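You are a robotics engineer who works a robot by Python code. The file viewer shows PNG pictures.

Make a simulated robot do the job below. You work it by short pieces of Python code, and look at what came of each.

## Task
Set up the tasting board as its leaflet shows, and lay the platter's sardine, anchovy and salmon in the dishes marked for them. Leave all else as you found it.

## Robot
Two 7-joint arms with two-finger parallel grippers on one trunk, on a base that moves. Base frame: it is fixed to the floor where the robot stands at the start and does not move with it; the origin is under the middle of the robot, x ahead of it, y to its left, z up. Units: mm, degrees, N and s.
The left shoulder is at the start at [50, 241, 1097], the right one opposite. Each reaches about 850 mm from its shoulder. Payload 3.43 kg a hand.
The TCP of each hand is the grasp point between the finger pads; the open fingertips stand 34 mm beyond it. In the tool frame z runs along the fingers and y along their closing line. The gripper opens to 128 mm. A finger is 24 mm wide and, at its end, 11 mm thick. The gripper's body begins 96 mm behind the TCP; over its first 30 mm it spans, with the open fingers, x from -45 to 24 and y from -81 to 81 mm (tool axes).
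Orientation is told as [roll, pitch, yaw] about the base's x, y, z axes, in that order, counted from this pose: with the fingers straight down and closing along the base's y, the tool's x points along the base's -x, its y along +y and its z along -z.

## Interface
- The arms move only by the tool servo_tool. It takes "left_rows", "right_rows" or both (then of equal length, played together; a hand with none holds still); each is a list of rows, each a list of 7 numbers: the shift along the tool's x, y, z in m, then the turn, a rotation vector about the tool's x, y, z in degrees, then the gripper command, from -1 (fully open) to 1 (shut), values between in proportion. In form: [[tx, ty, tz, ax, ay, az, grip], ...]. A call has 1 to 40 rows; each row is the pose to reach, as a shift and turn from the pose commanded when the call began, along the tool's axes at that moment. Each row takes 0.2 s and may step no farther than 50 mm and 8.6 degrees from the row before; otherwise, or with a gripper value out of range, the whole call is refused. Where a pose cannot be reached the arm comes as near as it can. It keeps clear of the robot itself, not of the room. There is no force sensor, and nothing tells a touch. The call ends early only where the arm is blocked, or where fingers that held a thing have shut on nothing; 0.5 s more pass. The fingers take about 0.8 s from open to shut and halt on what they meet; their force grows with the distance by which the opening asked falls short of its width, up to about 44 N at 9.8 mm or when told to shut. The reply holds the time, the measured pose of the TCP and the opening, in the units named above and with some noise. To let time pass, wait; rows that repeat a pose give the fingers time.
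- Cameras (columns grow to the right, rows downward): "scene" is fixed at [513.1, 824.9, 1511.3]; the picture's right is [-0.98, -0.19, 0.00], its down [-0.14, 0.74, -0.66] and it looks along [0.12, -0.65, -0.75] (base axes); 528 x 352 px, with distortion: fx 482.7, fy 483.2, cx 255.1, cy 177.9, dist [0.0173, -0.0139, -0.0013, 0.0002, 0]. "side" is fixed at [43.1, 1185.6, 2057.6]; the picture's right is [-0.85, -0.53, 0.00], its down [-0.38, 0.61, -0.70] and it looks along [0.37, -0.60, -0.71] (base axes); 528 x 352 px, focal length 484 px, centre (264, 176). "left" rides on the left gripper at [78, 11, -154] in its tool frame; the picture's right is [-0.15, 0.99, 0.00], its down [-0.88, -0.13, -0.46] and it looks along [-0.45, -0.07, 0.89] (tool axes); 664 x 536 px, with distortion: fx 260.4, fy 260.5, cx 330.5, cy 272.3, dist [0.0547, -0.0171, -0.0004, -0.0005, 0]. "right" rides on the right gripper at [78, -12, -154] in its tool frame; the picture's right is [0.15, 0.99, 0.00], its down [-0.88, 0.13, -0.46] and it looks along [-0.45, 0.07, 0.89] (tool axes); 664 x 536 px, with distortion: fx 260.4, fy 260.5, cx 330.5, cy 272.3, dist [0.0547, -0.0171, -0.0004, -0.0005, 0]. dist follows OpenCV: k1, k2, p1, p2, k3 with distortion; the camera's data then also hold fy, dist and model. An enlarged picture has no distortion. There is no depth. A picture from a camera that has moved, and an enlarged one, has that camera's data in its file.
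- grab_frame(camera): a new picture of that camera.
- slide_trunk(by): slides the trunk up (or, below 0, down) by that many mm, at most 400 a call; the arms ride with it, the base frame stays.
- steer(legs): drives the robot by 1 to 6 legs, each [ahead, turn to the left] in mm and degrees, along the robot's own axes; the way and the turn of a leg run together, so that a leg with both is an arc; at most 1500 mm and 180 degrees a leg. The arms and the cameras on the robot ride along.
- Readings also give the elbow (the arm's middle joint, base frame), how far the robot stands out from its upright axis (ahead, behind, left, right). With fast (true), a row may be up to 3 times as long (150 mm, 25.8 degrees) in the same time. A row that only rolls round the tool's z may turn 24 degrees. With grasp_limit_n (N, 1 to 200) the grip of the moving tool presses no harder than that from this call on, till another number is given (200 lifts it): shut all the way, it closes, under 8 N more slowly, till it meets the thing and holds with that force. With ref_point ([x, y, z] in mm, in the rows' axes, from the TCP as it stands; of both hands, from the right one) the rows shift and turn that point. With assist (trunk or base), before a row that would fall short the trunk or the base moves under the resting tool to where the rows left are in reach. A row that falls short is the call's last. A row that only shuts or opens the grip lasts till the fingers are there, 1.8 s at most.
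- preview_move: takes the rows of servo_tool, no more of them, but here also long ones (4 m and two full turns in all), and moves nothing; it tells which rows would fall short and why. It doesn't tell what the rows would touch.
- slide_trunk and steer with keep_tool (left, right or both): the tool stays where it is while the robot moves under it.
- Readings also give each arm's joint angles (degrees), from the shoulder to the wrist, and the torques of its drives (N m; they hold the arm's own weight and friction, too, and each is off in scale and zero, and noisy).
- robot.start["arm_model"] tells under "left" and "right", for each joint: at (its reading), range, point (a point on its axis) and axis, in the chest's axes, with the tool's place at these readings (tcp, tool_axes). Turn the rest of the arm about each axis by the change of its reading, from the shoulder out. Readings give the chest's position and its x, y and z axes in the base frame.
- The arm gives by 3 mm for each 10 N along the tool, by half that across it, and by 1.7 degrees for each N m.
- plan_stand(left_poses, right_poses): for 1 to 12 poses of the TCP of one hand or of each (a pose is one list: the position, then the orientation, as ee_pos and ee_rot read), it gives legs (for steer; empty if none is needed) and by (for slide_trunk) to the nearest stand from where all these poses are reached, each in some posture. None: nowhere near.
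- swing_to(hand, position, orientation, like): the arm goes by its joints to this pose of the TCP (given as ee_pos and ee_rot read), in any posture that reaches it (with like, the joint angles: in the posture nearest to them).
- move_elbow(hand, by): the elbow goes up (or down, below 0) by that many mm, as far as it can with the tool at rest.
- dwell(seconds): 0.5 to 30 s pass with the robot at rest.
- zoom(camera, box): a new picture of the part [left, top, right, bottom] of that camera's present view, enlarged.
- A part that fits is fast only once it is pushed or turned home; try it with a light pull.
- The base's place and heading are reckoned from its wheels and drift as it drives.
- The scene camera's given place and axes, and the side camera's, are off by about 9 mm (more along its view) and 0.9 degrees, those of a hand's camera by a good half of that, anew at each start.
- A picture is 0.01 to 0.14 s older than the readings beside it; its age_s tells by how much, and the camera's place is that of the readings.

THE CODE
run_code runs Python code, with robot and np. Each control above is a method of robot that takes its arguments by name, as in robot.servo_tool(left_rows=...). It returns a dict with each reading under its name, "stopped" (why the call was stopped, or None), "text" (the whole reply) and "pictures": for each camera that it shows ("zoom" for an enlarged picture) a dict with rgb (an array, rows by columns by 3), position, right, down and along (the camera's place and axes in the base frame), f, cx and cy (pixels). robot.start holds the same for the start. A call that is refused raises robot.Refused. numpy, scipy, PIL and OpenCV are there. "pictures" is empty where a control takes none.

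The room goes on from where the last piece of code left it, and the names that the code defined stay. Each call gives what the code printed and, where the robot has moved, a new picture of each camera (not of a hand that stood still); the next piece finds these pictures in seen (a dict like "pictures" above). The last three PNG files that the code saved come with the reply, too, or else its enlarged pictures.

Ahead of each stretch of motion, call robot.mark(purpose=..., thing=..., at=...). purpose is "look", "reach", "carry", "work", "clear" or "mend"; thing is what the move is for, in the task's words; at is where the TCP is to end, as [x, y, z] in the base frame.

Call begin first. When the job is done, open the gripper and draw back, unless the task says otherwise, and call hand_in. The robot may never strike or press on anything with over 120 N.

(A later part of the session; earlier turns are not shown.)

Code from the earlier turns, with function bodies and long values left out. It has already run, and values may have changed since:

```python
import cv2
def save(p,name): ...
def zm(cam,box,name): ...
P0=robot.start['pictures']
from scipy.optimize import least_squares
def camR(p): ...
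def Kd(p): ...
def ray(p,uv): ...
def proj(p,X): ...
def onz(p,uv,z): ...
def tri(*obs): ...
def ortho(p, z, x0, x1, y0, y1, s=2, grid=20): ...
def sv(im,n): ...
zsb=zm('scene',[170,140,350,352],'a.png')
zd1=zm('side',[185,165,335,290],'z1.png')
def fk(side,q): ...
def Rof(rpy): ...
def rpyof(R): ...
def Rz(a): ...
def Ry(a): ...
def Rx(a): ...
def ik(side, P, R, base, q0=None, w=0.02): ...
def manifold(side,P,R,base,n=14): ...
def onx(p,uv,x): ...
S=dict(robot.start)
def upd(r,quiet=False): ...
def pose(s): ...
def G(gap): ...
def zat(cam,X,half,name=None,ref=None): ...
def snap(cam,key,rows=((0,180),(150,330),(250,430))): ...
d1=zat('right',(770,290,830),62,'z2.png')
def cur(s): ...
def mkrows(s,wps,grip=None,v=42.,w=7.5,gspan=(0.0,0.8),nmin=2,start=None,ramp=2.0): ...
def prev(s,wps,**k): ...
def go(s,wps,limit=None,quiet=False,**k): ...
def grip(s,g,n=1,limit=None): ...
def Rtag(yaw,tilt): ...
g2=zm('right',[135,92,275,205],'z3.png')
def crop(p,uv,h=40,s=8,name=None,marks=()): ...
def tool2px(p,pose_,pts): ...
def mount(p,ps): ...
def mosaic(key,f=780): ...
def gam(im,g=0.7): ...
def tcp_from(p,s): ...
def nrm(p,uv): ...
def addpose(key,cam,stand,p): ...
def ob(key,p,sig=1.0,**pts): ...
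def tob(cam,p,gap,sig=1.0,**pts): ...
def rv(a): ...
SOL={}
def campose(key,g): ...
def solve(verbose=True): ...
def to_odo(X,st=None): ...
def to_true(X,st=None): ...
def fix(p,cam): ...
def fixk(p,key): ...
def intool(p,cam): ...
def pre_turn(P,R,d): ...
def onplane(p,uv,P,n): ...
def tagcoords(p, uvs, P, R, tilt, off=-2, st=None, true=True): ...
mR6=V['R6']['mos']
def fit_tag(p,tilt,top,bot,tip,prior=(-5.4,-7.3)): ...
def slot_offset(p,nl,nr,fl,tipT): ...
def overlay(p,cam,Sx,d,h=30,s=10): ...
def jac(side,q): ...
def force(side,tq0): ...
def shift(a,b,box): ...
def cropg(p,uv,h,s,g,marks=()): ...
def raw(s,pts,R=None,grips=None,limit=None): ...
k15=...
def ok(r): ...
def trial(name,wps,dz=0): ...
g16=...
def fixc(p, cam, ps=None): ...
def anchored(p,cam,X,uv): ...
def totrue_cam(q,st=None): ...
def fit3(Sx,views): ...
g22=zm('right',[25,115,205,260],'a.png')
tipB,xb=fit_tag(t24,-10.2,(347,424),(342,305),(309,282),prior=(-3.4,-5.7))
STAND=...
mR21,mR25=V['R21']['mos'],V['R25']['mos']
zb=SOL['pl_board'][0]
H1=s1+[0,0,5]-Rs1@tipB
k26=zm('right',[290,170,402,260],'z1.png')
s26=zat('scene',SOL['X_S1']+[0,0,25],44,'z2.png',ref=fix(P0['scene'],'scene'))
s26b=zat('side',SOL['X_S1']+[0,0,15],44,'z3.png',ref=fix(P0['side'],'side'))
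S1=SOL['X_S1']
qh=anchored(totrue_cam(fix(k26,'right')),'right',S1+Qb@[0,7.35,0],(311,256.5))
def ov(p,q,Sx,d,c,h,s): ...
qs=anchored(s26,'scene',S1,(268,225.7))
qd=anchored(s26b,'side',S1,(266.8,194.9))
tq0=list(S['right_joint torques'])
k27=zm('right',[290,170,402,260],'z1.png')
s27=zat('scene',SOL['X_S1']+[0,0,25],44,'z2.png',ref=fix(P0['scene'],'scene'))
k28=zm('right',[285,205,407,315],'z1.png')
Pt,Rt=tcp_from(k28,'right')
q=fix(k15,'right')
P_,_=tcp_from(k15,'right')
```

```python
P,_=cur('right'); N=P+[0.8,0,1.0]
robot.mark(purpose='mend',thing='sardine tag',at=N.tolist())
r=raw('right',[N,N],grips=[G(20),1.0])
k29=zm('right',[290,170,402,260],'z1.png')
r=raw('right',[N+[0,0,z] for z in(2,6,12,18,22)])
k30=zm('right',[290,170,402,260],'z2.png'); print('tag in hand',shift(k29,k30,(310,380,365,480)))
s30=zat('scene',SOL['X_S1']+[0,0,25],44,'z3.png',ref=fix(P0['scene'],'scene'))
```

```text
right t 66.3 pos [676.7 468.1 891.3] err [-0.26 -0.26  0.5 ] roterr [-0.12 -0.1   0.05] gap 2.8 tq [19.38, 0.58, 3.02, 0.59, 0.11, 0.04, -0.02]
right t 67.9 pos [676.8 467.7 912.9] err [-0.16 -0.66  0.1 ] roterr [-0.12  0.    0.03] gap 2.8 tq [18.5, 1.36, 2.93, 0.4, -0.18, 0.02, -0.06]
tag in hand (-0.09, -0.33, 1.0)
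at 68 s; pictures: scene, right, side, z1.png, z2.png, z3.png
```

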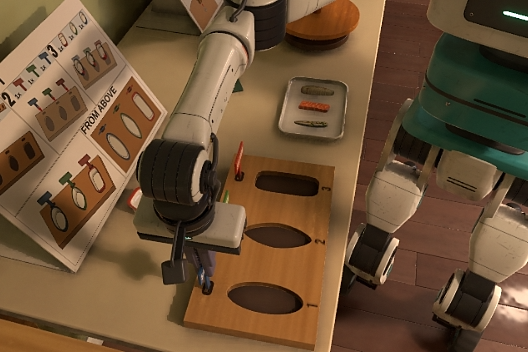

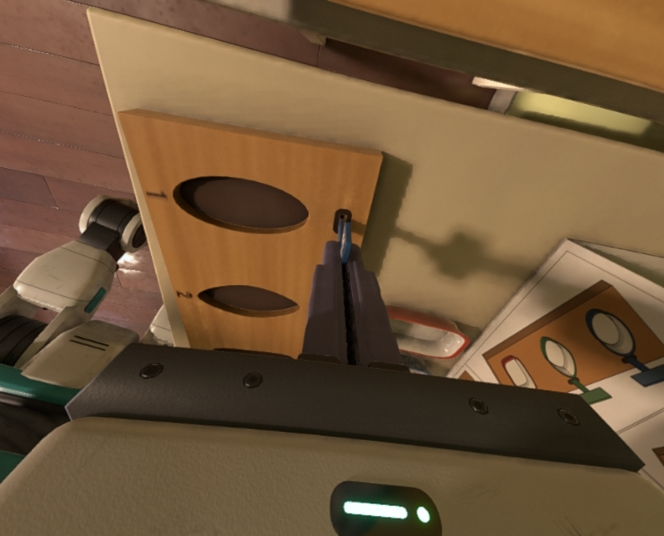

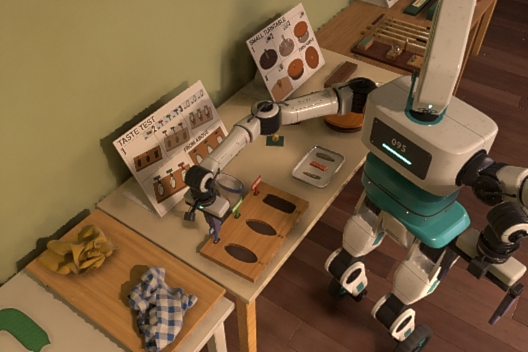

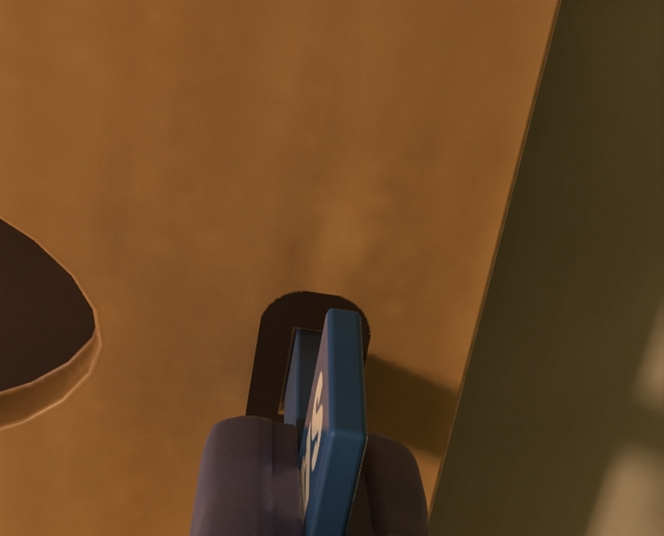

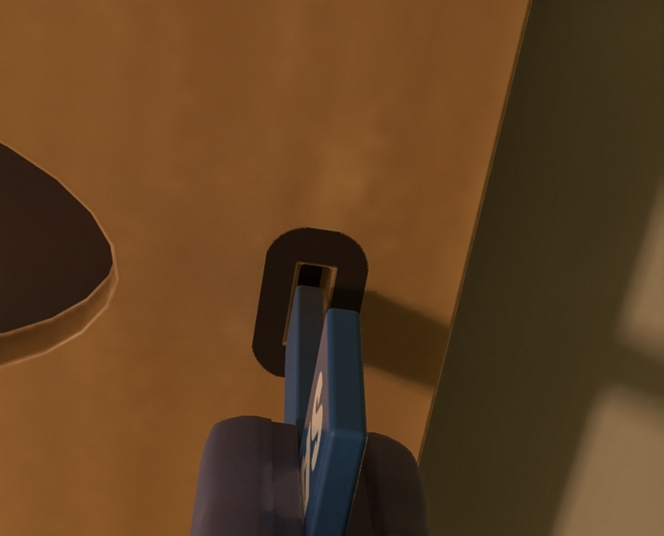

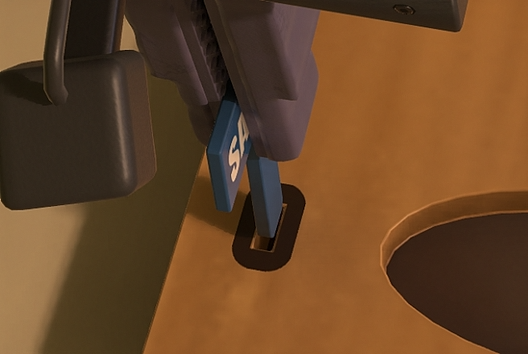

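```python
d=slot_offset(k30,(296.5,261),(337,266),(283,344),tipB)
robot.mark(purpose='work',thing='sardine tag',at=N.tolist())
tq0=list(S['right_joint torques'])
r=raw('right',[N+[0.7,0,z] for z in(21,17,11,4,-2,-6,-6,-1)])
F=force('right',tq0); print('F',F)
k31=zm('right',[290,170,402,260],'z1.png'); print('tag in hand',shift(k29,k31,(310,380,365,480)),'slot',shift(k29,k31,(240,285,325,325)))
if abs(S['right_ee_pos'][2]-N[2])<3:
    robot.mark(purpose='clear',thing='sardine tag',at=(N+[0,0,45]).tolist())
    P,_=cur('right'); r=raw('right',[P+[0,0,0.2],P+[0,0,0.4],P+[0,0,0.6]],grips=[G(13),G(19),G(30)])
    k32=zm('right',[285,205,407,315],'z2.png')
```

```text
corners [673.71 471.06 824.79] [680.05 471.17 824.79] [673.79 456.61 824.79] slot-tip [0.59 1.23 1.48]
right t 69.8 pos [678.2 469.2 890.6] err [0.54 0.84 0.8 ] roterr [-0.12 -0.1   0.05] gap 2.8 tq [17.96, 1.45, 3.12, 0.43, 0.0, -0.16, 0.04]
F [-0.05  0.32 -0.97]
tag in hand (-0.09, -0.37, 1.0) slot (-6.09, -0.1, 1.0)
right t 71.4 pos [678.2 469.2 890.3] err [ 0.54  0.84 -0.1 ] roterr [-0.12 -0.1   0.05] gap 29.6 tq [19.29, 1.6, 3.02, 0.07, -0.13, 0.04, -0.03]
at 71 s; pictures: scene, right, side, z1.png, z2.png
```

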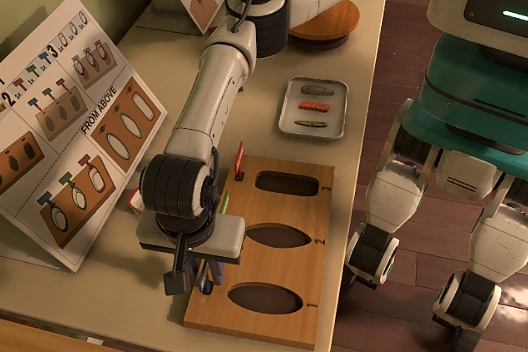

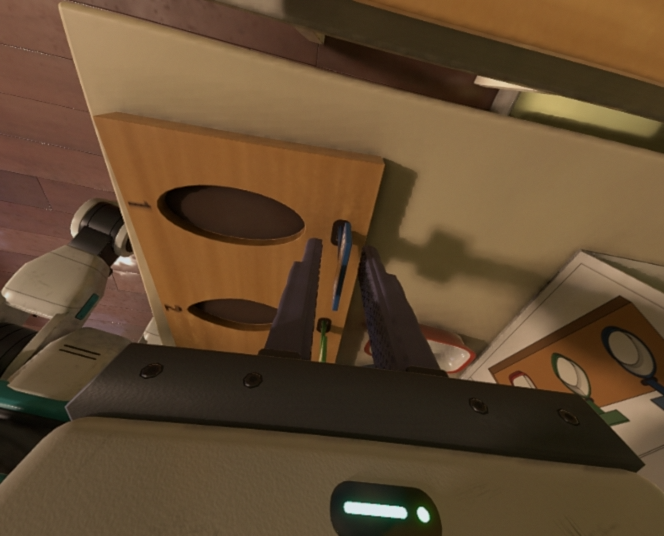

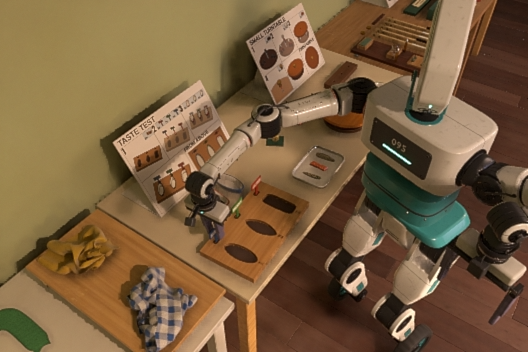

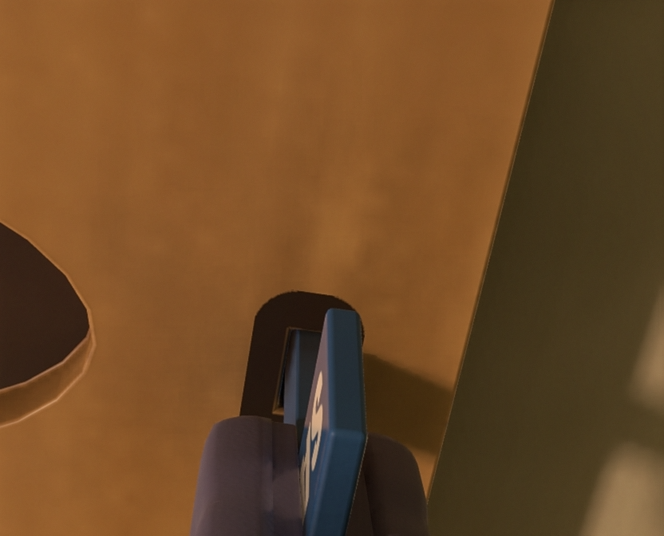

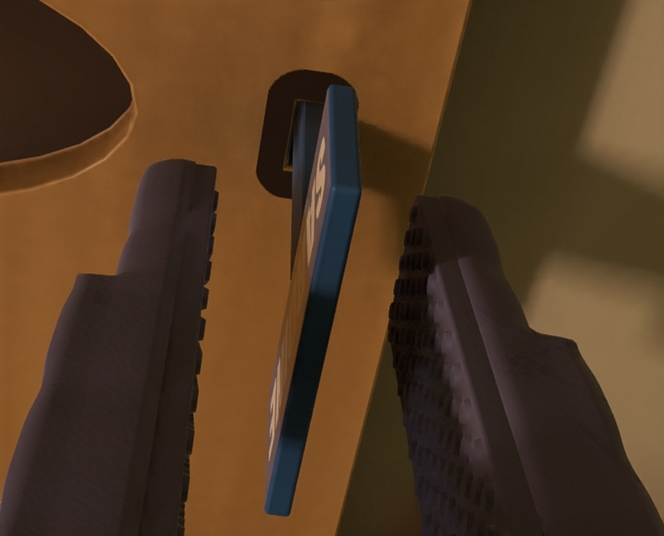

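```python
def rimmask(im,col):
    im=cv2.GaussianBlur(np.asarray(im).astype(np.float32),(0,0),0.8)+3; r_,g_,b_=im[...,0],im[...,1],im[...,2]
    return {'red':(r_/g_>2.0),'blue':(b_/r_>1.0),'green':(g_/r_>1.02)}[col]
def rimpts(q,col,z,box,s=4):
    x0,x1,y0,y1=box; im=ortho(q,z,x0,x1,y0,y1,s=s,grid=0); m=rimmask(im,col)&(im.sum(2)>25)
    n,lab,st,_=cv2.connectedComponentsWithStats(m.astype(np.uint8)); keep=[i for i in range(1,n) if st[i,4]>0.08*st[1:,4].max()]; m=np.isin(lab,keep)
    rr,cc=np.nonzero(m); return np.c_[x1-rr/s,y1-cc/s],im,m
def rimpose(pts):
    h=cv2.convexHull(pts.astype(np.float32))[:,0].astype(float); c0=h.mean(0); M=cv2.moments((h-c0).astype(np.float32)); c=c0+[M['m10']/M['m00'],M['m01']/M['m00']]
    a=0.5*np.arctan2(2*M['mu11'],M['mu20']-M['mu02']); R=np.array([[np.cos(a),-np.sin(a)],[np.sin(a),np.cos(a)]]); l=(h-c)@R
    return c,np.degrees(a),l.max(0)-l.min(0)
cams={'R6':fixk(mR6,'R6'),'R21':fixk(mR21,'R21'),'R1':fixk(d1,'R1'),'scene':fixk(zsb,'scene'),'side':fixk(zd1,'side')}
for z in(820,824):
  for col,box,ks in(('red',(705,870,280,380),('R6','R21','scene','side')),('blue',(700,870,190,285),('R6','R1','scene','side'))):
    for k in ks:
        try: print(z,col,k,rimpose(rimpts(cams[k],col,z,box)[0]))
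        except Exception as e: print(k,e)
  for k,q in(('R2',fixk(g2,'R2')),('R16',fixk(g16,'R16')),('R22',totrue_cam(fix(g22,'right'),2))): print(z,'green',k,rimpose(rimpts(q,'green',z,(440,610,-660,-560))[0]))
sv(np.hstack([ortho(cams['R6'],822,700,870,190,380,s=4,grid=10),ortho(fixk(g2,'R2'),822,440,610,-660,-560,s=4,grid=10)]),'z1.png')
sv(np.hstack([ortho(fixk(mR25,'R25'),zb,500,660,430,510,s=5,grid=10),ortho(cams['R21'],zb,500,660,310,390,s=5,grid=10),ortho(cams['R6'],zb,500,660,190,270,s=5,grid=10)]),'z2.png')
```

```text
820 red R6 (array([792.64, 324.87]), np.float64(-8.285954982062952), array([137.65,  58.27]))
820 red R21 (array([793.13, 321.86]), np.float64(-8.068021522943516), array([137.05,  58.25]))
820 red scene (array([791.9 , 320.77]), np.float64(-8.847047511817983), array([137.08,  58.83]))
820 red side (array([790.59, 324.91]), np.float64(-11.63110615265576), array([142.57,  58.55]))
820 blue R6 (array([789.68, 232.75]), np.float64(-1.3631321399433365), array([136.84,  57.17]))
820 blue R1 (array([791.39, 237.18]), np.float64(-1.651539606015033), array([134.83,  57.23]))
820 blue scene (array([731.82, 232.91]), np.float64(79.37646952669655), array([33.94, 16.3 ]))
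820 blue side (array([730.57, 240.02]), np.float64(-80.0645404474381), array([40.63, 16.07]))
820 green R2 (array([ 520.91, -610.93]), np.float64(-4.614617882987723), array([136.01,  57.78]))
820 green R16 (array([ 522.43, -609.07]), np.float64(-0.9551476345363944), array([135.19,  62.64]))
820 green R22 (array([ 519.5 , -610.42]), np.float64(-4.613935894709262), array([136.28,  56.83]))
824 red R6 (array([790.64, 325.2 ]), np.float64(-8.290008138007755), array([135.7 ,  57.41]))
824 red R21 (array([790.63, 324.19]), np.float64(-8.0889611339225), array([134.64,  57.22]))
824 red scene (array([790.28, 323.71]), np.float64(-8.870146535057932), array([136.31,  58.44]))
824 red side (array([788.19, 327.74]), np.float64(-11.634734895762104), array([142.17,  58.31]))
824 blue R6 (array([787.72, 234.38]), np.float64(-1.3589520972942555), array([134.84,  56.4 ]))
824 blue R1 (array([788.13, 235.82]), np.float64(-1.6539881054832104), array([133.35,  56.54]))
824 blue scene (array([730.65, 236.43]), np.float64(79.00008373537688), array([33.93, 16.3 ]))
824 blue side (array([772.31, 239.13]), np.float64(-4.3156836937440355), array([134.64,  38.48]))
824 green R2 (array([ 522.31, -609.11]), np.float64(-4.618183723911596), array([134.26,  57.04]))
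824 green R16 (array([ 525.67, -606.05]), np.float64(-0.9532881106215647), array([133.18,  61.63]))
824 green R22 (array([ 522.78, -608.54]), np.float64(-4.60366925303002), array([134.03,  55.89]))
at 71 s; pictures: z1.png, z2.png
```

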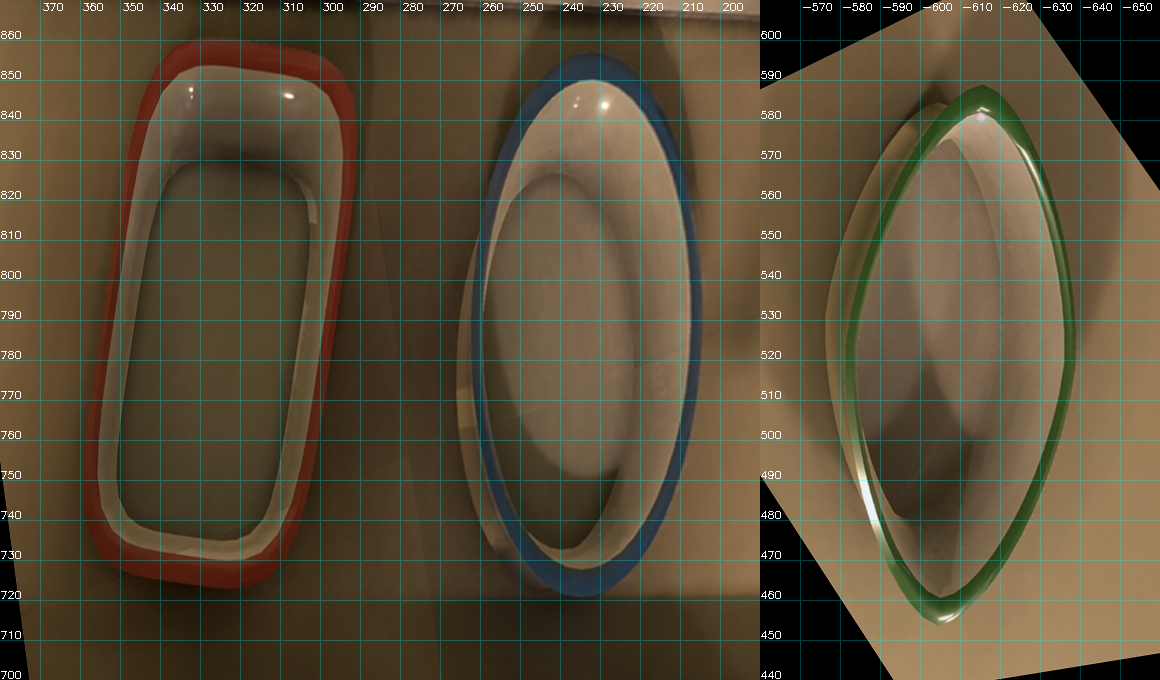

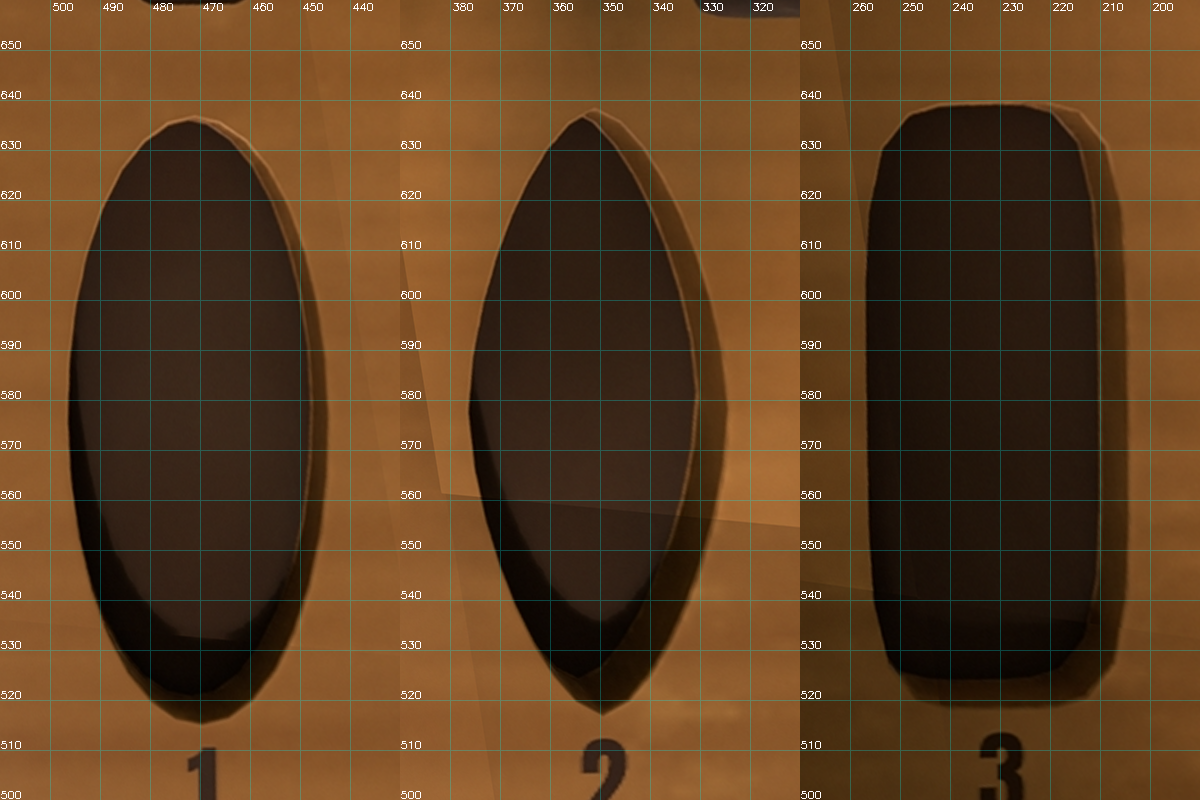

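```python
DISH={'red':((790.3,325.0),-8.2),'blue':((787.3,235.0),-1.45),'green':((522.8,-608.4),-4.6)}
REC={'blue':(576.0,470.5),'green':(577.7,350.4),'red':(579.0,230.6)}
def dyaw(a): return a-SOL['st%d'%STAND][2]
Db=to_odo([*DISH['blue'][0],850])+[1,0,0]; RDb=Rof([0,0,dyaw(DISH['blue'][1])])
P,R=cur('right')
wps=[(P+[0,0,45],R),((712,405,955),Rx(-6)@Rof([0,0,-68])),((775,275,935),Rof([0,0,-18])),(Db+[0,0,35],RDb)]
R1o=to_odo([*REC['blue'],864]); RR=Rof([0,0,dyaw(0.7)])
r=prev('right',wps+[(Db,RDb),(Db+[0,0,110],RDb),(R1o+[0,0,100],RR),(R1o,RR)],grip=G(74))
if ok(r):
    robot.mark(purpose='reach',thing='blue oval dish',at=Db.tolist())
    r=go('right',wps,grip=G(74),gspan=(0.15,0.7))
    d33=zm('right',[225,120,455,345],'z1.png'); print(tcp_from(d33,'right')[0],cur('right')[0])
    s33=zat('scene',[*DISH['blue'][0],840],60,'z2.png',ref=fix(P0['scene'],'scene'))
    q=fixc(d33,'right')
    for z in(822,825): print(z,rimpose(rimpts(q,'blue',z,(700,870,190,275))[0]),Db,dyaw(DISH['blue'][1]))
```

```text
29 every row is in reach
right 15 rows; t 74.9 pos [793.5 227.2 884.5] err [-0.04  0.43 -0.5 ] rot [-0.2, 0.1, -2.4] roterr [-0.2   0.11 -0.03] gap 74.7 
 q [80.5, 79.8, -88.0, 97.5, -92.6, 83.2, -91.6] tq [9.4, 2.76, 4.76, 1.15, -0.23, -0.12, 0.02] chest [203.8, 18.2, 1169.7] base [204.5, 21.7, 68.3]
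[793.19 226.58 884.37] [793.54 226.77 885.  ]
822 (array([795.19, 227.25]), np.float64(-2.4499354173196495), array([136.23,  57.84])) [793.54 226.77 850.  ] -2.3732442410561316
825 (array([794.05, 227.04]), np.float64(-2.4433546260397456), array([134.43,  57.13])) [793.54 226.77 850.  ] -2.3732442410561316
at 75 s; pictures: scene, right, side, z1.png, z2.png
```

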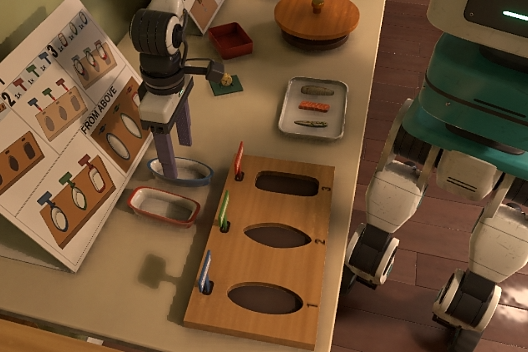

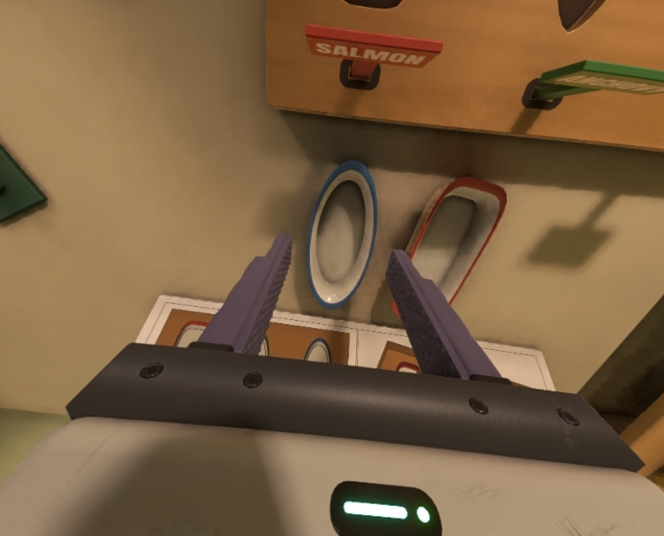

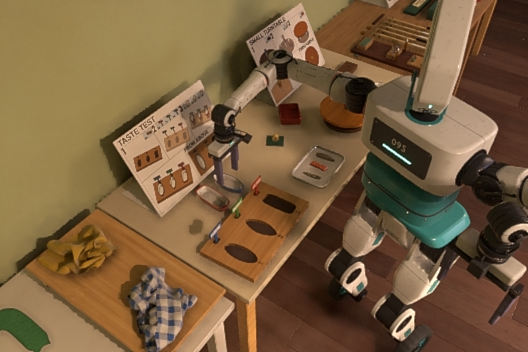

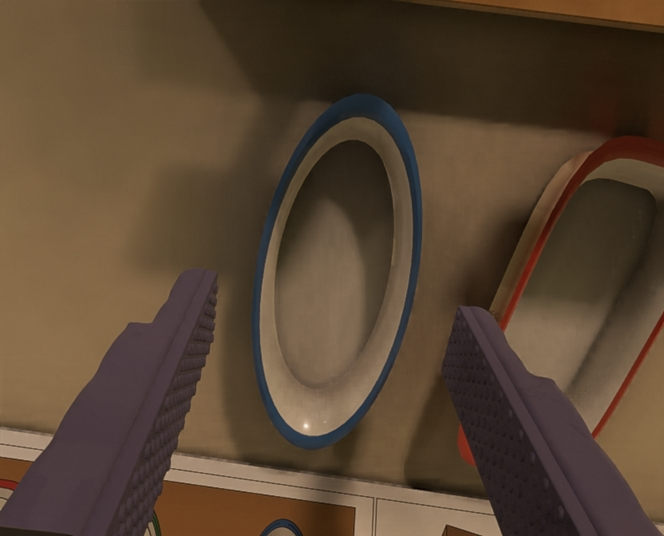

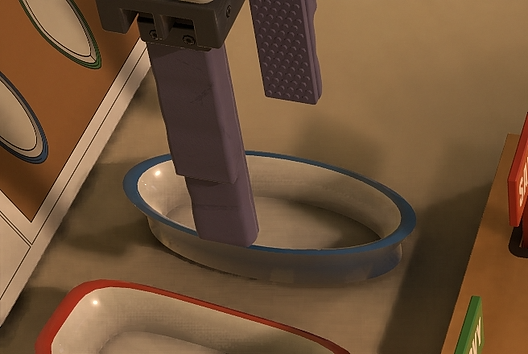

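```python
Db=np.array([794.0,227.0,849.5])
robot.mark(purpose='reach',thing='blue oval dish',at=Db.tolist())
r=go('right',[(Db,RDb)],grip=G(68),v=25)
r=grip('right',1.0,limit=20)
d34=zm('right',[225,130,455,355],'z1.png')
s34=zat('scene',[*DISH['blue'][0],830],60,'z2.png',ref=fix(P0['scene'],'scene'))
q=fixc(d34,'right')
for z in(822,825): print(z,rimpose(rimpts(q,'blue',z,(700,870,190,275))[0]),Db)
```

```text
right 3 rows; t 75.9 pos [794.8 226.8 848.7] err [ 0.8 -0.2 -0.8] rot [-0.3, 0.1, -2.4] roterr [-0.3   0.11 -0.03] gap 67.7 
 q [76.6, 78.4, -89.6, 95.7, -93.9, 77.9, -91.7] tq [8.75, 3.94, 4.95, 0.9, -0.15, -0.23, -0.05] chest [203.8, 18.1, 1169.7] base [204.5, 21.6, 68.3]
right gap 56.3 pos [794.8, 226.6, 848.4] [-0.3, 0.1, -2.4] stopped None tq [9.79, 2.96, 4.44, 0.48, -0.02, -0.03, 0.0]
822 (array([794.83, 226.95]), np.float64(-2.7210989269994563), array([137.38,  58.61])) [794.  227.  849.5]
825 (array([793.47, 226.71]), np.float64(-2.7217160907286426), array([134.92,  57.64])) [794.  227.  849.5]
at 77 s; pictures: scene, right, side, z1.png, z2.png
```

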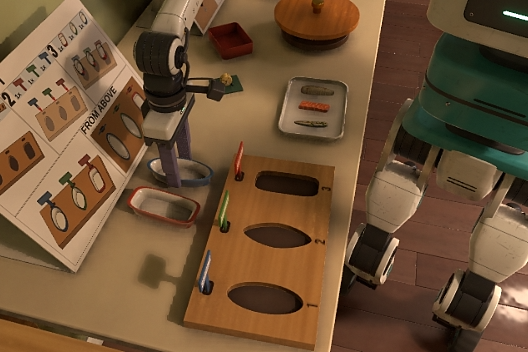

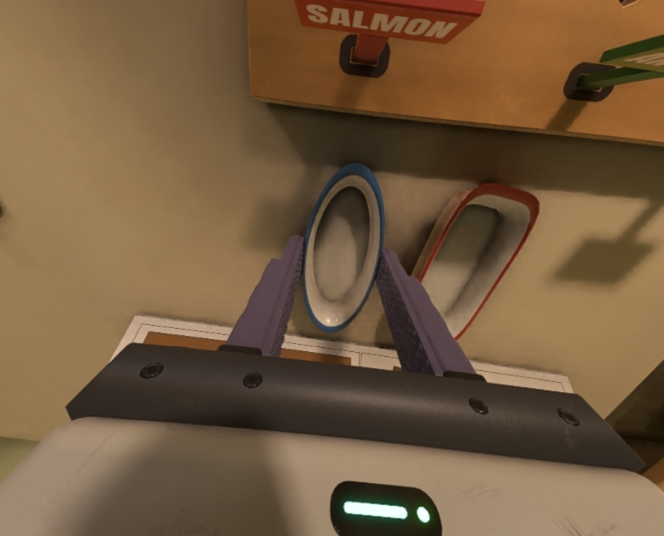

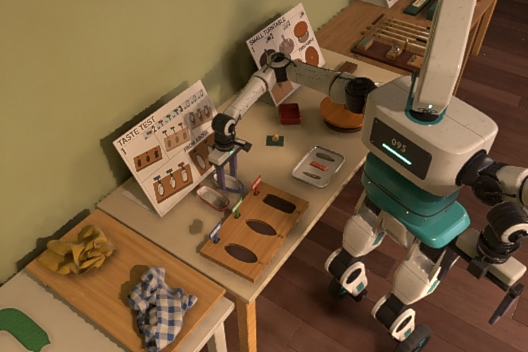

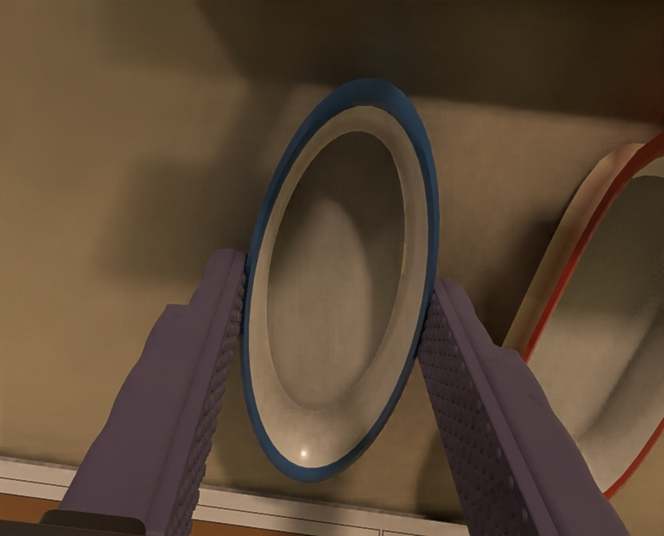

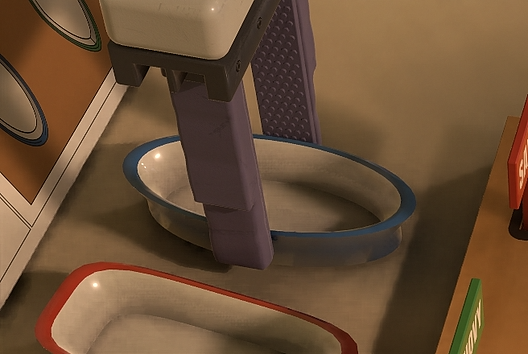

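```python
RR=Rof([0,0,dyaw(0.7)+0.35]); R1o=to_odo([*REC['blue'],886])+[1.5,0.3,0]
wps=[(Db+[0,0,30],RDb),(Db+[-8,8,92],RDb),((700,340,968),Rof([0,0,-1])),(R1o+[4,-8,62],RR),(R1o,RR)]
rows,_,_,Y=mkrows('right',wps,v=36,ramp=3); print(Y[:,:3].round())
robot.mark(purpose='carry',thing='blue oval dish',at=(R1o-[0,0,22]).tolist())
r=go('right',wps,v=36,ramp=3)
d35=zm('right',[225,130,455,355],'z1.png'); print('dish in hand',shift(d34,d35,(320,72,420,125)),shift(d34,d35,(265,440,350,490)))
d35w=zm('right',[100,70,500,393],'z2.png')
s35=zat('scene',[*REC['blue'],835],66,'z3.png',ref=fix(P0['scene'],'scene'))
```

```text
[[794. 227. 859.]
 [794. 227. 879.]
 [792. 229. 910.]
 [785. 236. 942.]
 [766. 259. 956.]
 [745. 285. 962.]
 [724. 311. 966.]
 [702. 337. 968.]
 [680. 362. 967.]
 [656. 387. 966.]
 [633. 411. 963.]
 [610. 436. 958.]
 [590. 459. 946.]
 [587. 465. 915.]
 [587. 466. 895.]
 [587. 466. 886.]]
right 16 rows; t 80.9 pos [587.9 465.6 885.9] err [ 1.34 -0.34 -0.1 ] rot [0.1, 0.1, 0.3] roterr [0.1  0.1  0.17] gap 56.3 
 q [84.2, 30.6, -88.9, 73.8, -94.2, 86.5, -68.8] tq [17.22, 1.2, 4.97, 1.51, -0.19, -0.26, 0.02] chest [204.2, 17.6, 1168.5] base [204.5, 21.6, 68.3]
dish in hand (-236.99, -36.16, 0.59) (0.37, 0.15, 0.94)
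at 81 s; pictures: scene, right, side, z1.png, z2.png, z3.png
```

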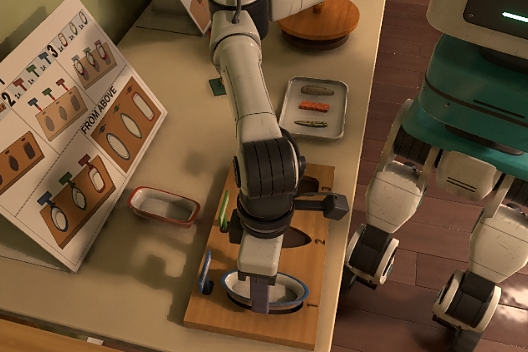

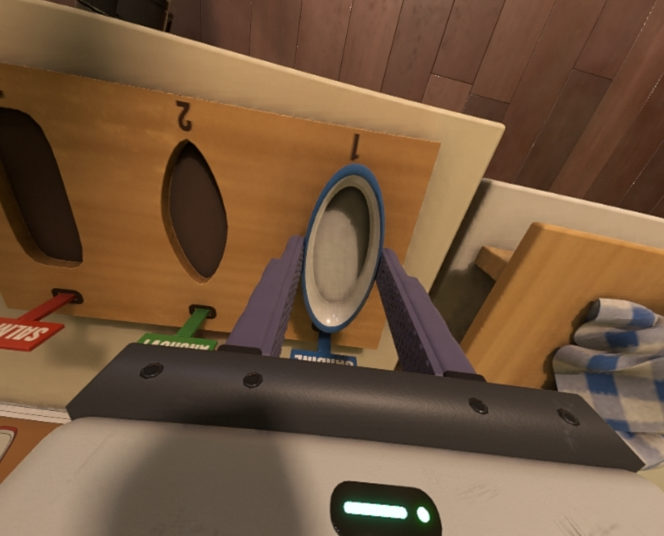

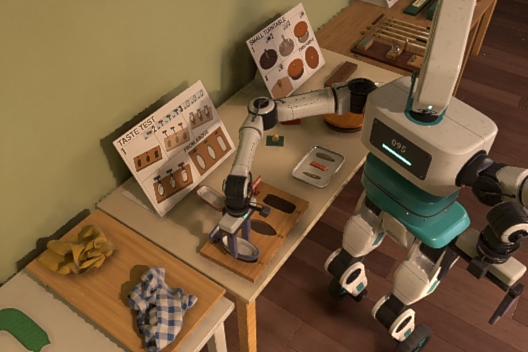

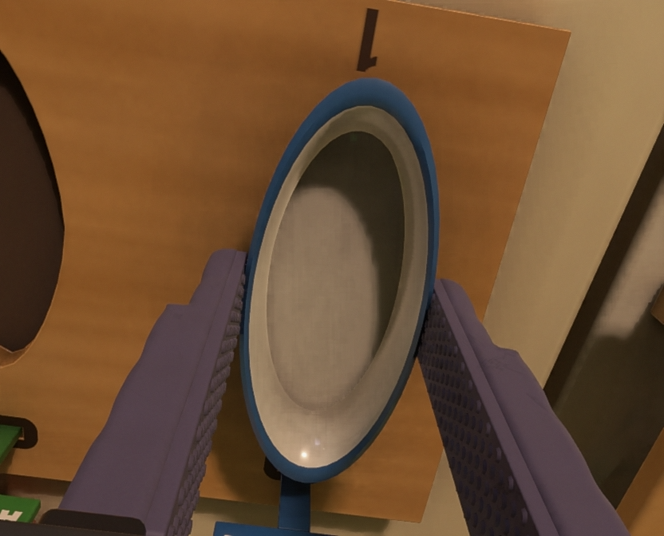

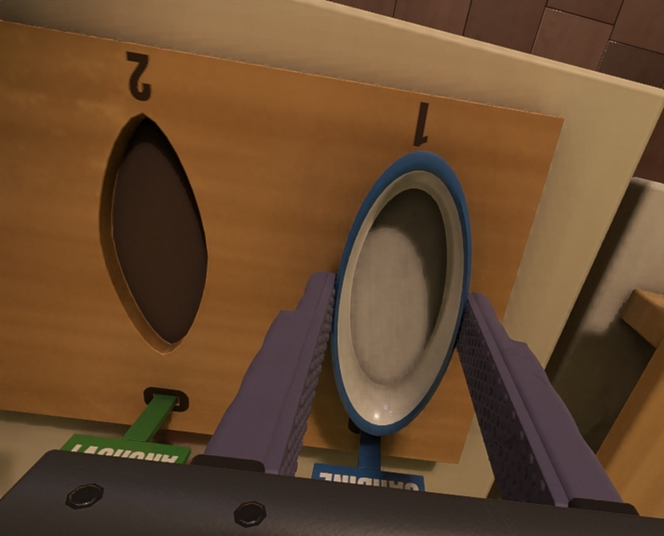

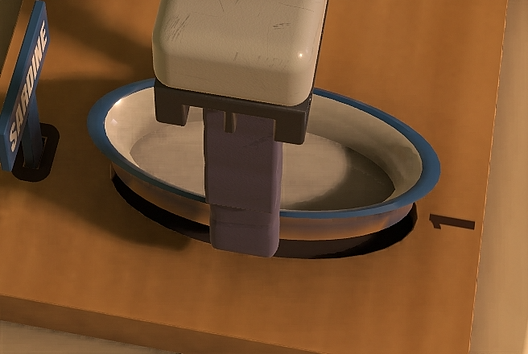

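```python
def board_fit(obs,cam='right'):
    # returns map from true frame to commanded frame, from this one view
    c0=np.array([578,350,zb])
    def T(x,X): return to_odo((np.array(X,float)-c0)@Rz(x[3]).T+c0)+x[:3]
    qs_=[fixc(p,cam) for p,_,_ in obs]
    def f(x): return np.concatenate([(proj(q,T(x,SOL['X_'+n]))[0]-uv) for q,(p,n,uv) in zip(qs_,obs)]+[[x[2]/1.5]])
    s=least_squares(f,np.zeros(4)); print('board fit',s.x,s.fun.round(1)); return (lambda X:T(s.x,X)),dyaw(0.7)+s.x[3]
def dish_now(p,col,cam='right',dz=24.5):
    P,_=cur(cam); c,a,sz=rimpose(rimpts(fixc(p,cam),col,P[2]-dz,(P[0]-72,P[0]+69,P[1]-36,P[1]+36))[0]); print('dish',c-P[:2],a,sz); return c,a
T,ya=board_fit([(d35,'Bf1',(570,31)),(d35,'Bb1',(419,522)),(d35w,'P2f',(143,113)),(d35w,'P2b',(166,354)),(d35w,'S2',(166,399))])
c,a=dish_now(d35,'blue'); print('recess-dish',T([*REC['blue'],zb])[:2]-c,ya-a)
q=anchored(s35,'scene',SOL['X_S1'],(34,153)); 
for z in(859,862): print(z,rimpose(rimpts(q,'blue',z,(500,650,430,510))[0]),REC['blue'])
```

```text
board fit [ 0.09 -0.95  0.78 -0.01] [-0.2  0.5  1.3  0.3 -0.2  0.8 -2.3 -1.5  1.3 -0.8  0.5]
dish [ 0.15 -0.4 ] -0.2725155565580123 [136.28  57.77]
recess-dish [-1.55 -0.85] 0.041397958998615314
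859 (array([575.27, 468.32]), np.float64(0.3363612242208299), array([133.53,  54.25])) (576.0, 470.5)
862 (array([575.03, 469.99]), np.float64(0.3496035772562061), array([133.02,  54.23])) (576.0, 470.5)
at 81 s; pictures: none, as the robot has not moved
```

```python
tq0=list(S['right_joint torques']); P,_=cur('right')
robot.mark(purpose='carry',thing='blue oval dish',at=(P+[-0.3,-0.5,-22.5]).tolist())
r=raw('right',[P+[-0.3,-0.5,z] for z in(-3,-8,-13,-18,-23,-26.5)])
print('F',force('right',tq0))
d36=zm('right',[225,130,455,355],'z1.png'); print('dish in hand',shift(d35,d36,(265,440,350,475)),tcp_from(d36,'right')[0])
s36=zat('scene',[*REC['blue'],835],66,'z2.png',ref=fix(P0['scene'],'scene'))
```

```text
right t 82.3 pos [587.3 466.7 863.5] err [1.04 1.26 4.  ] roterr [0.1  0.   0.17] gap 56.3 tq [13.5, 0.85, 3.07, 0.59, -0.15, -0.55, -0.04]
F [ 0.18  2.37 -8.55]
dish in hand (-0.1, 0.18, 0.99) [585.71 465.99 864.53]
at 82 s; pictures: scene, right, side, z1.png, z2.png
```

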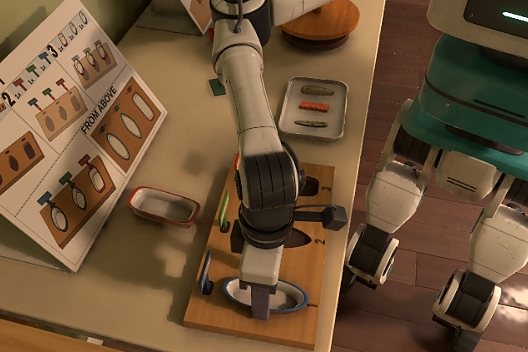

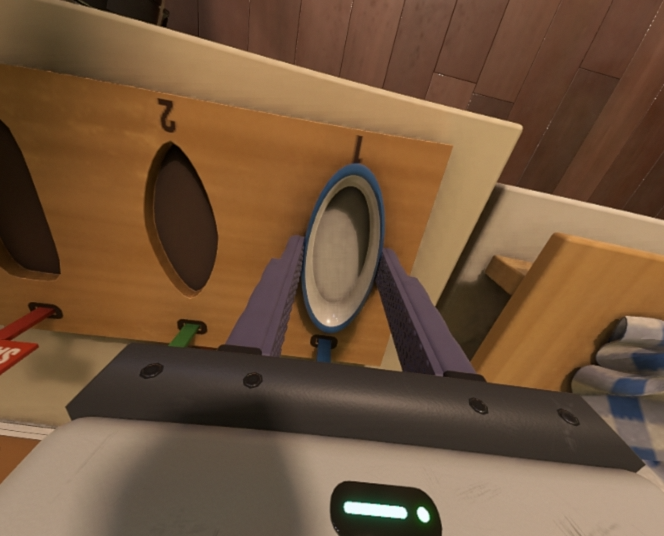

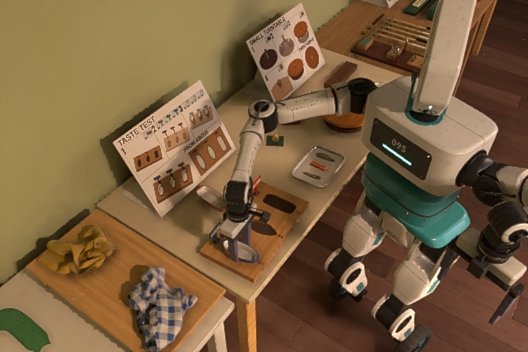

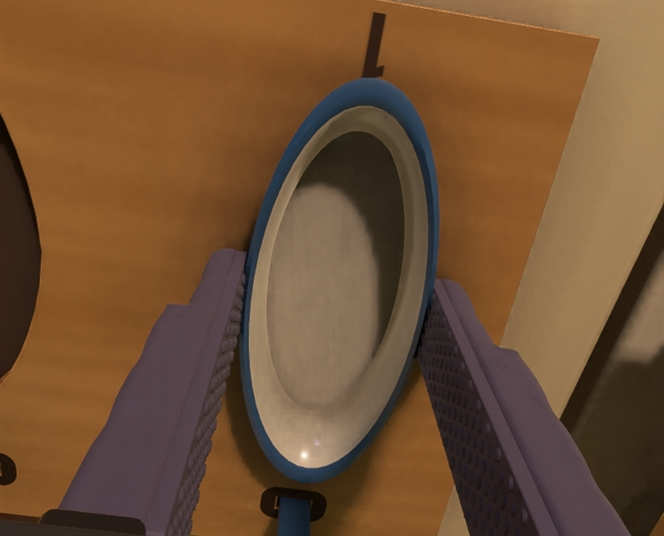

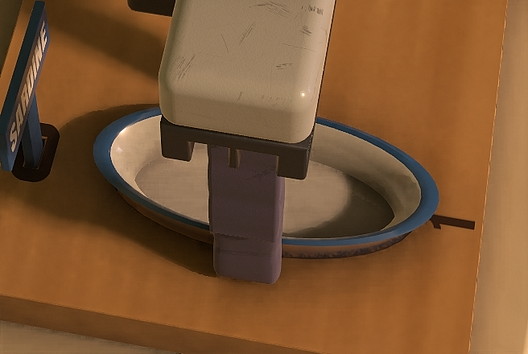

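```python
P,R=cur('right')
robot.mark(purpose='clear',thing='blue oval dish',at=(P+[0,0,50]).tolist())
r=raw('right',[P+[0,0,3],P+[0,0,3]],grips=[1.0,G(74)])
P,R=cur('right')
Dr=to_odo([*DISH['red'][0],849.5])+[1.2,0,0]; RDr=Rof([0,0,dyaw(DISH['red'][1])])
wps=[(P+[0,0,28],R),((625,438,945),Rof([0,0,-2])),((735,360,945),Rof([0,0,-7])),(Dr+[-3,2,62],RDr),(Dr+[0,0,32],RDr)]
r=prev('right',wps+[(Dr,RDr),(Dr+[0,0,110],RDr),(to_odo([*REC['red'],960]),RR),(to_odo([*REC['red'],860]),RR)])
if ok(r):
    robot.mark(purpose='reach',thing='red rectangular dish',at=Dr.tolist())
    r=go('right',wps)
    d37=zm('right',[225,120,455,345],'z1.png'); print(tcp_from(d37,'right')[0],cur('right')[0])
    s37=zat('scene',[*REC['blue'],835],66,'z2.png',ref=fix(P0['scene'],'scene'))
    c,a=dish_now(d37,'red',dz=24.5+32); print(dyaw(DISH['red'][1]))
```

```text
right t 83.0 pos [586.6 465.1 863.1] err [ 0.34 -0.34  0.6 ] roterr [-0.    0.1   0.17] gap 74.2 tq [16.72, 2.13, 4.21, 1.28, -0.19, -0.28, -0.03]
22 every row is in reach
right 11 rows; t 85.6 pos [798.9 317.3 880.1] err [ 0.71  0.59 -1.4 ] rot [-0.1, 0.0, -8.8] roterr [-0.1   0.02  0.32] gap 74.2 
 q [81.4, 63.0, -87.4, 79.5, -92.8, 84.4, -86.4] tq [12.65, 2.26, 4.48, 0.49, -0.16, -0.23, 0.06] chest [203.7, 19.4, 1171.2] base [204.5, 21.6, 68.3]
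[799.21 315.83 880.63] [798.19 316.71 881.5 ]
dish [-0.16 -0.59] -9.520436824565227 [135.06  57.49]
-9.123244241056131
at 86 s; pictures: scene, right, side, z1.png, z2.png
```

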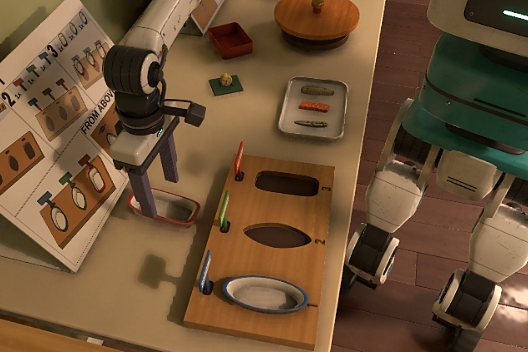

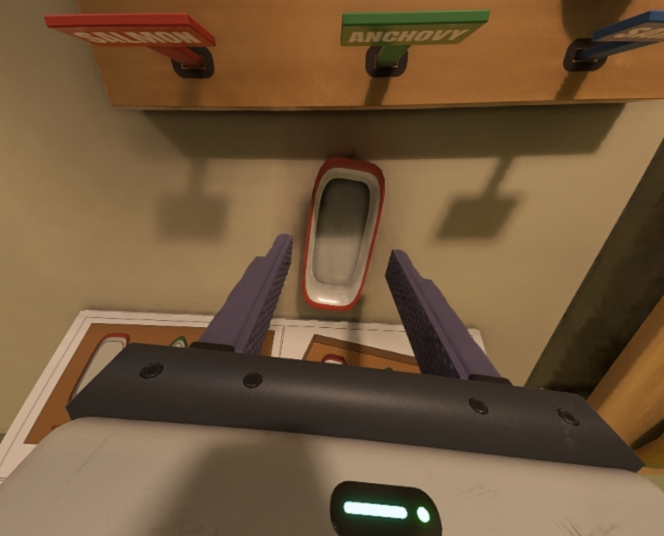

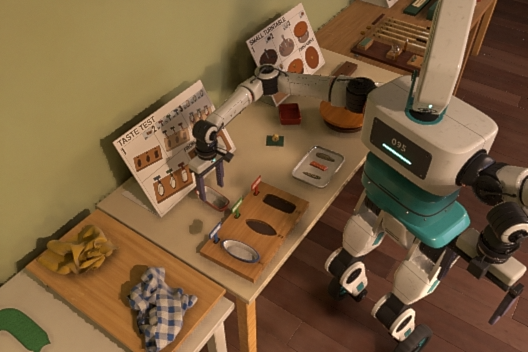

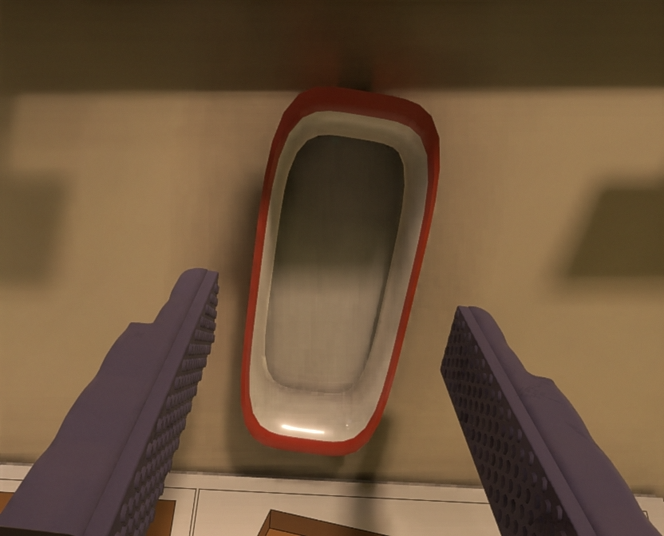

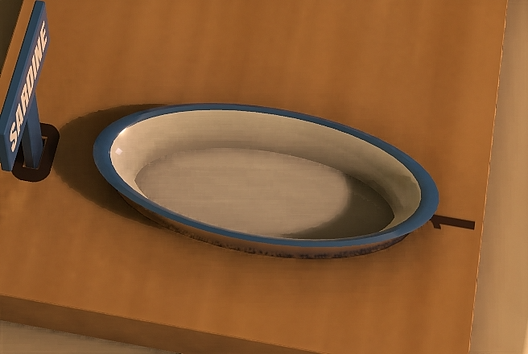

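```python
Dr=np.r_[c,849.5]; RDr=Rof([0,0,a])
robot.mark(purpose='reach',thing='red rectangular dish',at=Dr.tolist())
r=go('right',[(Dr,RDr)],grip=G(68),v=25)
r=grip('right',1.0,limit=20)
d38=zm('right',[225,130,455,355],'a.png'); c38,a38=dish_now(d38,'red')
if 52<S['right_finger_gap']<59:
    RR=Rof([0,0,dyaw(0.7)+(a-a38)]); R3o=to_odo([*REC['red'],886])+[0.6,-0.5,0]-np.r_[c38-Dr[:2],0]
    wps=[(Dr+[0,0,30],RDr),(Dr+[-8,-3,92],RDr),((692,270,970),Rof([0,0,-4])),(R3o+[7,3,72],RR),(R3o+[0,0,30],RR),(R3o,RR)]
    robot.mark(purpose='carry',thing='red rectangular dish',at=(R3o-[0,0,22]).tolist())
    r=go('right',wps,v=36,ramp=3)
    d39=zm('right',[225,130,455,355],'z1.png'); c39,a39=dish_now(d39,'red')
    d39w=zm('right',[210,90,580,390],'z2.png')
    s39=zat('scene',[*REC['red'],835],60,'z3.png',ref=fix(P0['scene'],'scene'))
```

```text
right 3 rows; t 86.6 pos [799.2 316.6 849.4] err [ 1.17  0.49 -0.1 ] rot [-0.1, 0.1, -9.2] roterr [-0.08  0.11  0.32] gap 68.0 
 q [78.0, 62.1, -88.2, 78.1, -93.6, 80.4, -86.2] tq [12.62, 3.0, 4.82, 0.43, -0.14, -0.17, -0.04] chest [203.8, 19.3, 1171.2] base [204.5, 21.6, 68.3]
right gap 56.3 pos [799.1, 316.0, 849.1] [0.0, 0.1, -9.2] stopped None tq [13.1, 2.4, 4.29, 0.27, -0.16, -0.08, -0.16]
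dish [-0.74 -0.17] -9.520152240047823 [136.19  58.03]
right 14 rows; t 90.9 pos [585.3 224.9 888.2] err [-0.23 -0.5   2.2 ] rot [-0.3, 0.1, 0.0] roterr [-0.3   0.1   0.22] gap 56.3 
 q [81.8, 70.7, -91.1, 130.8, -97.7, 85.2, -51.4] tq [8.66, 2.43, 4.27, 1.59, -0.21, -0.25, -0.07] chest [204.9, 18.7, 1169.9] base [204.5, 21.6, 68.3]
dish [-0.45 -0.21] -0.36646319285604023 [138.26  58.03]
at 91 s; pictures: scene, right, side, z1.png, z2.png, z3.png
```

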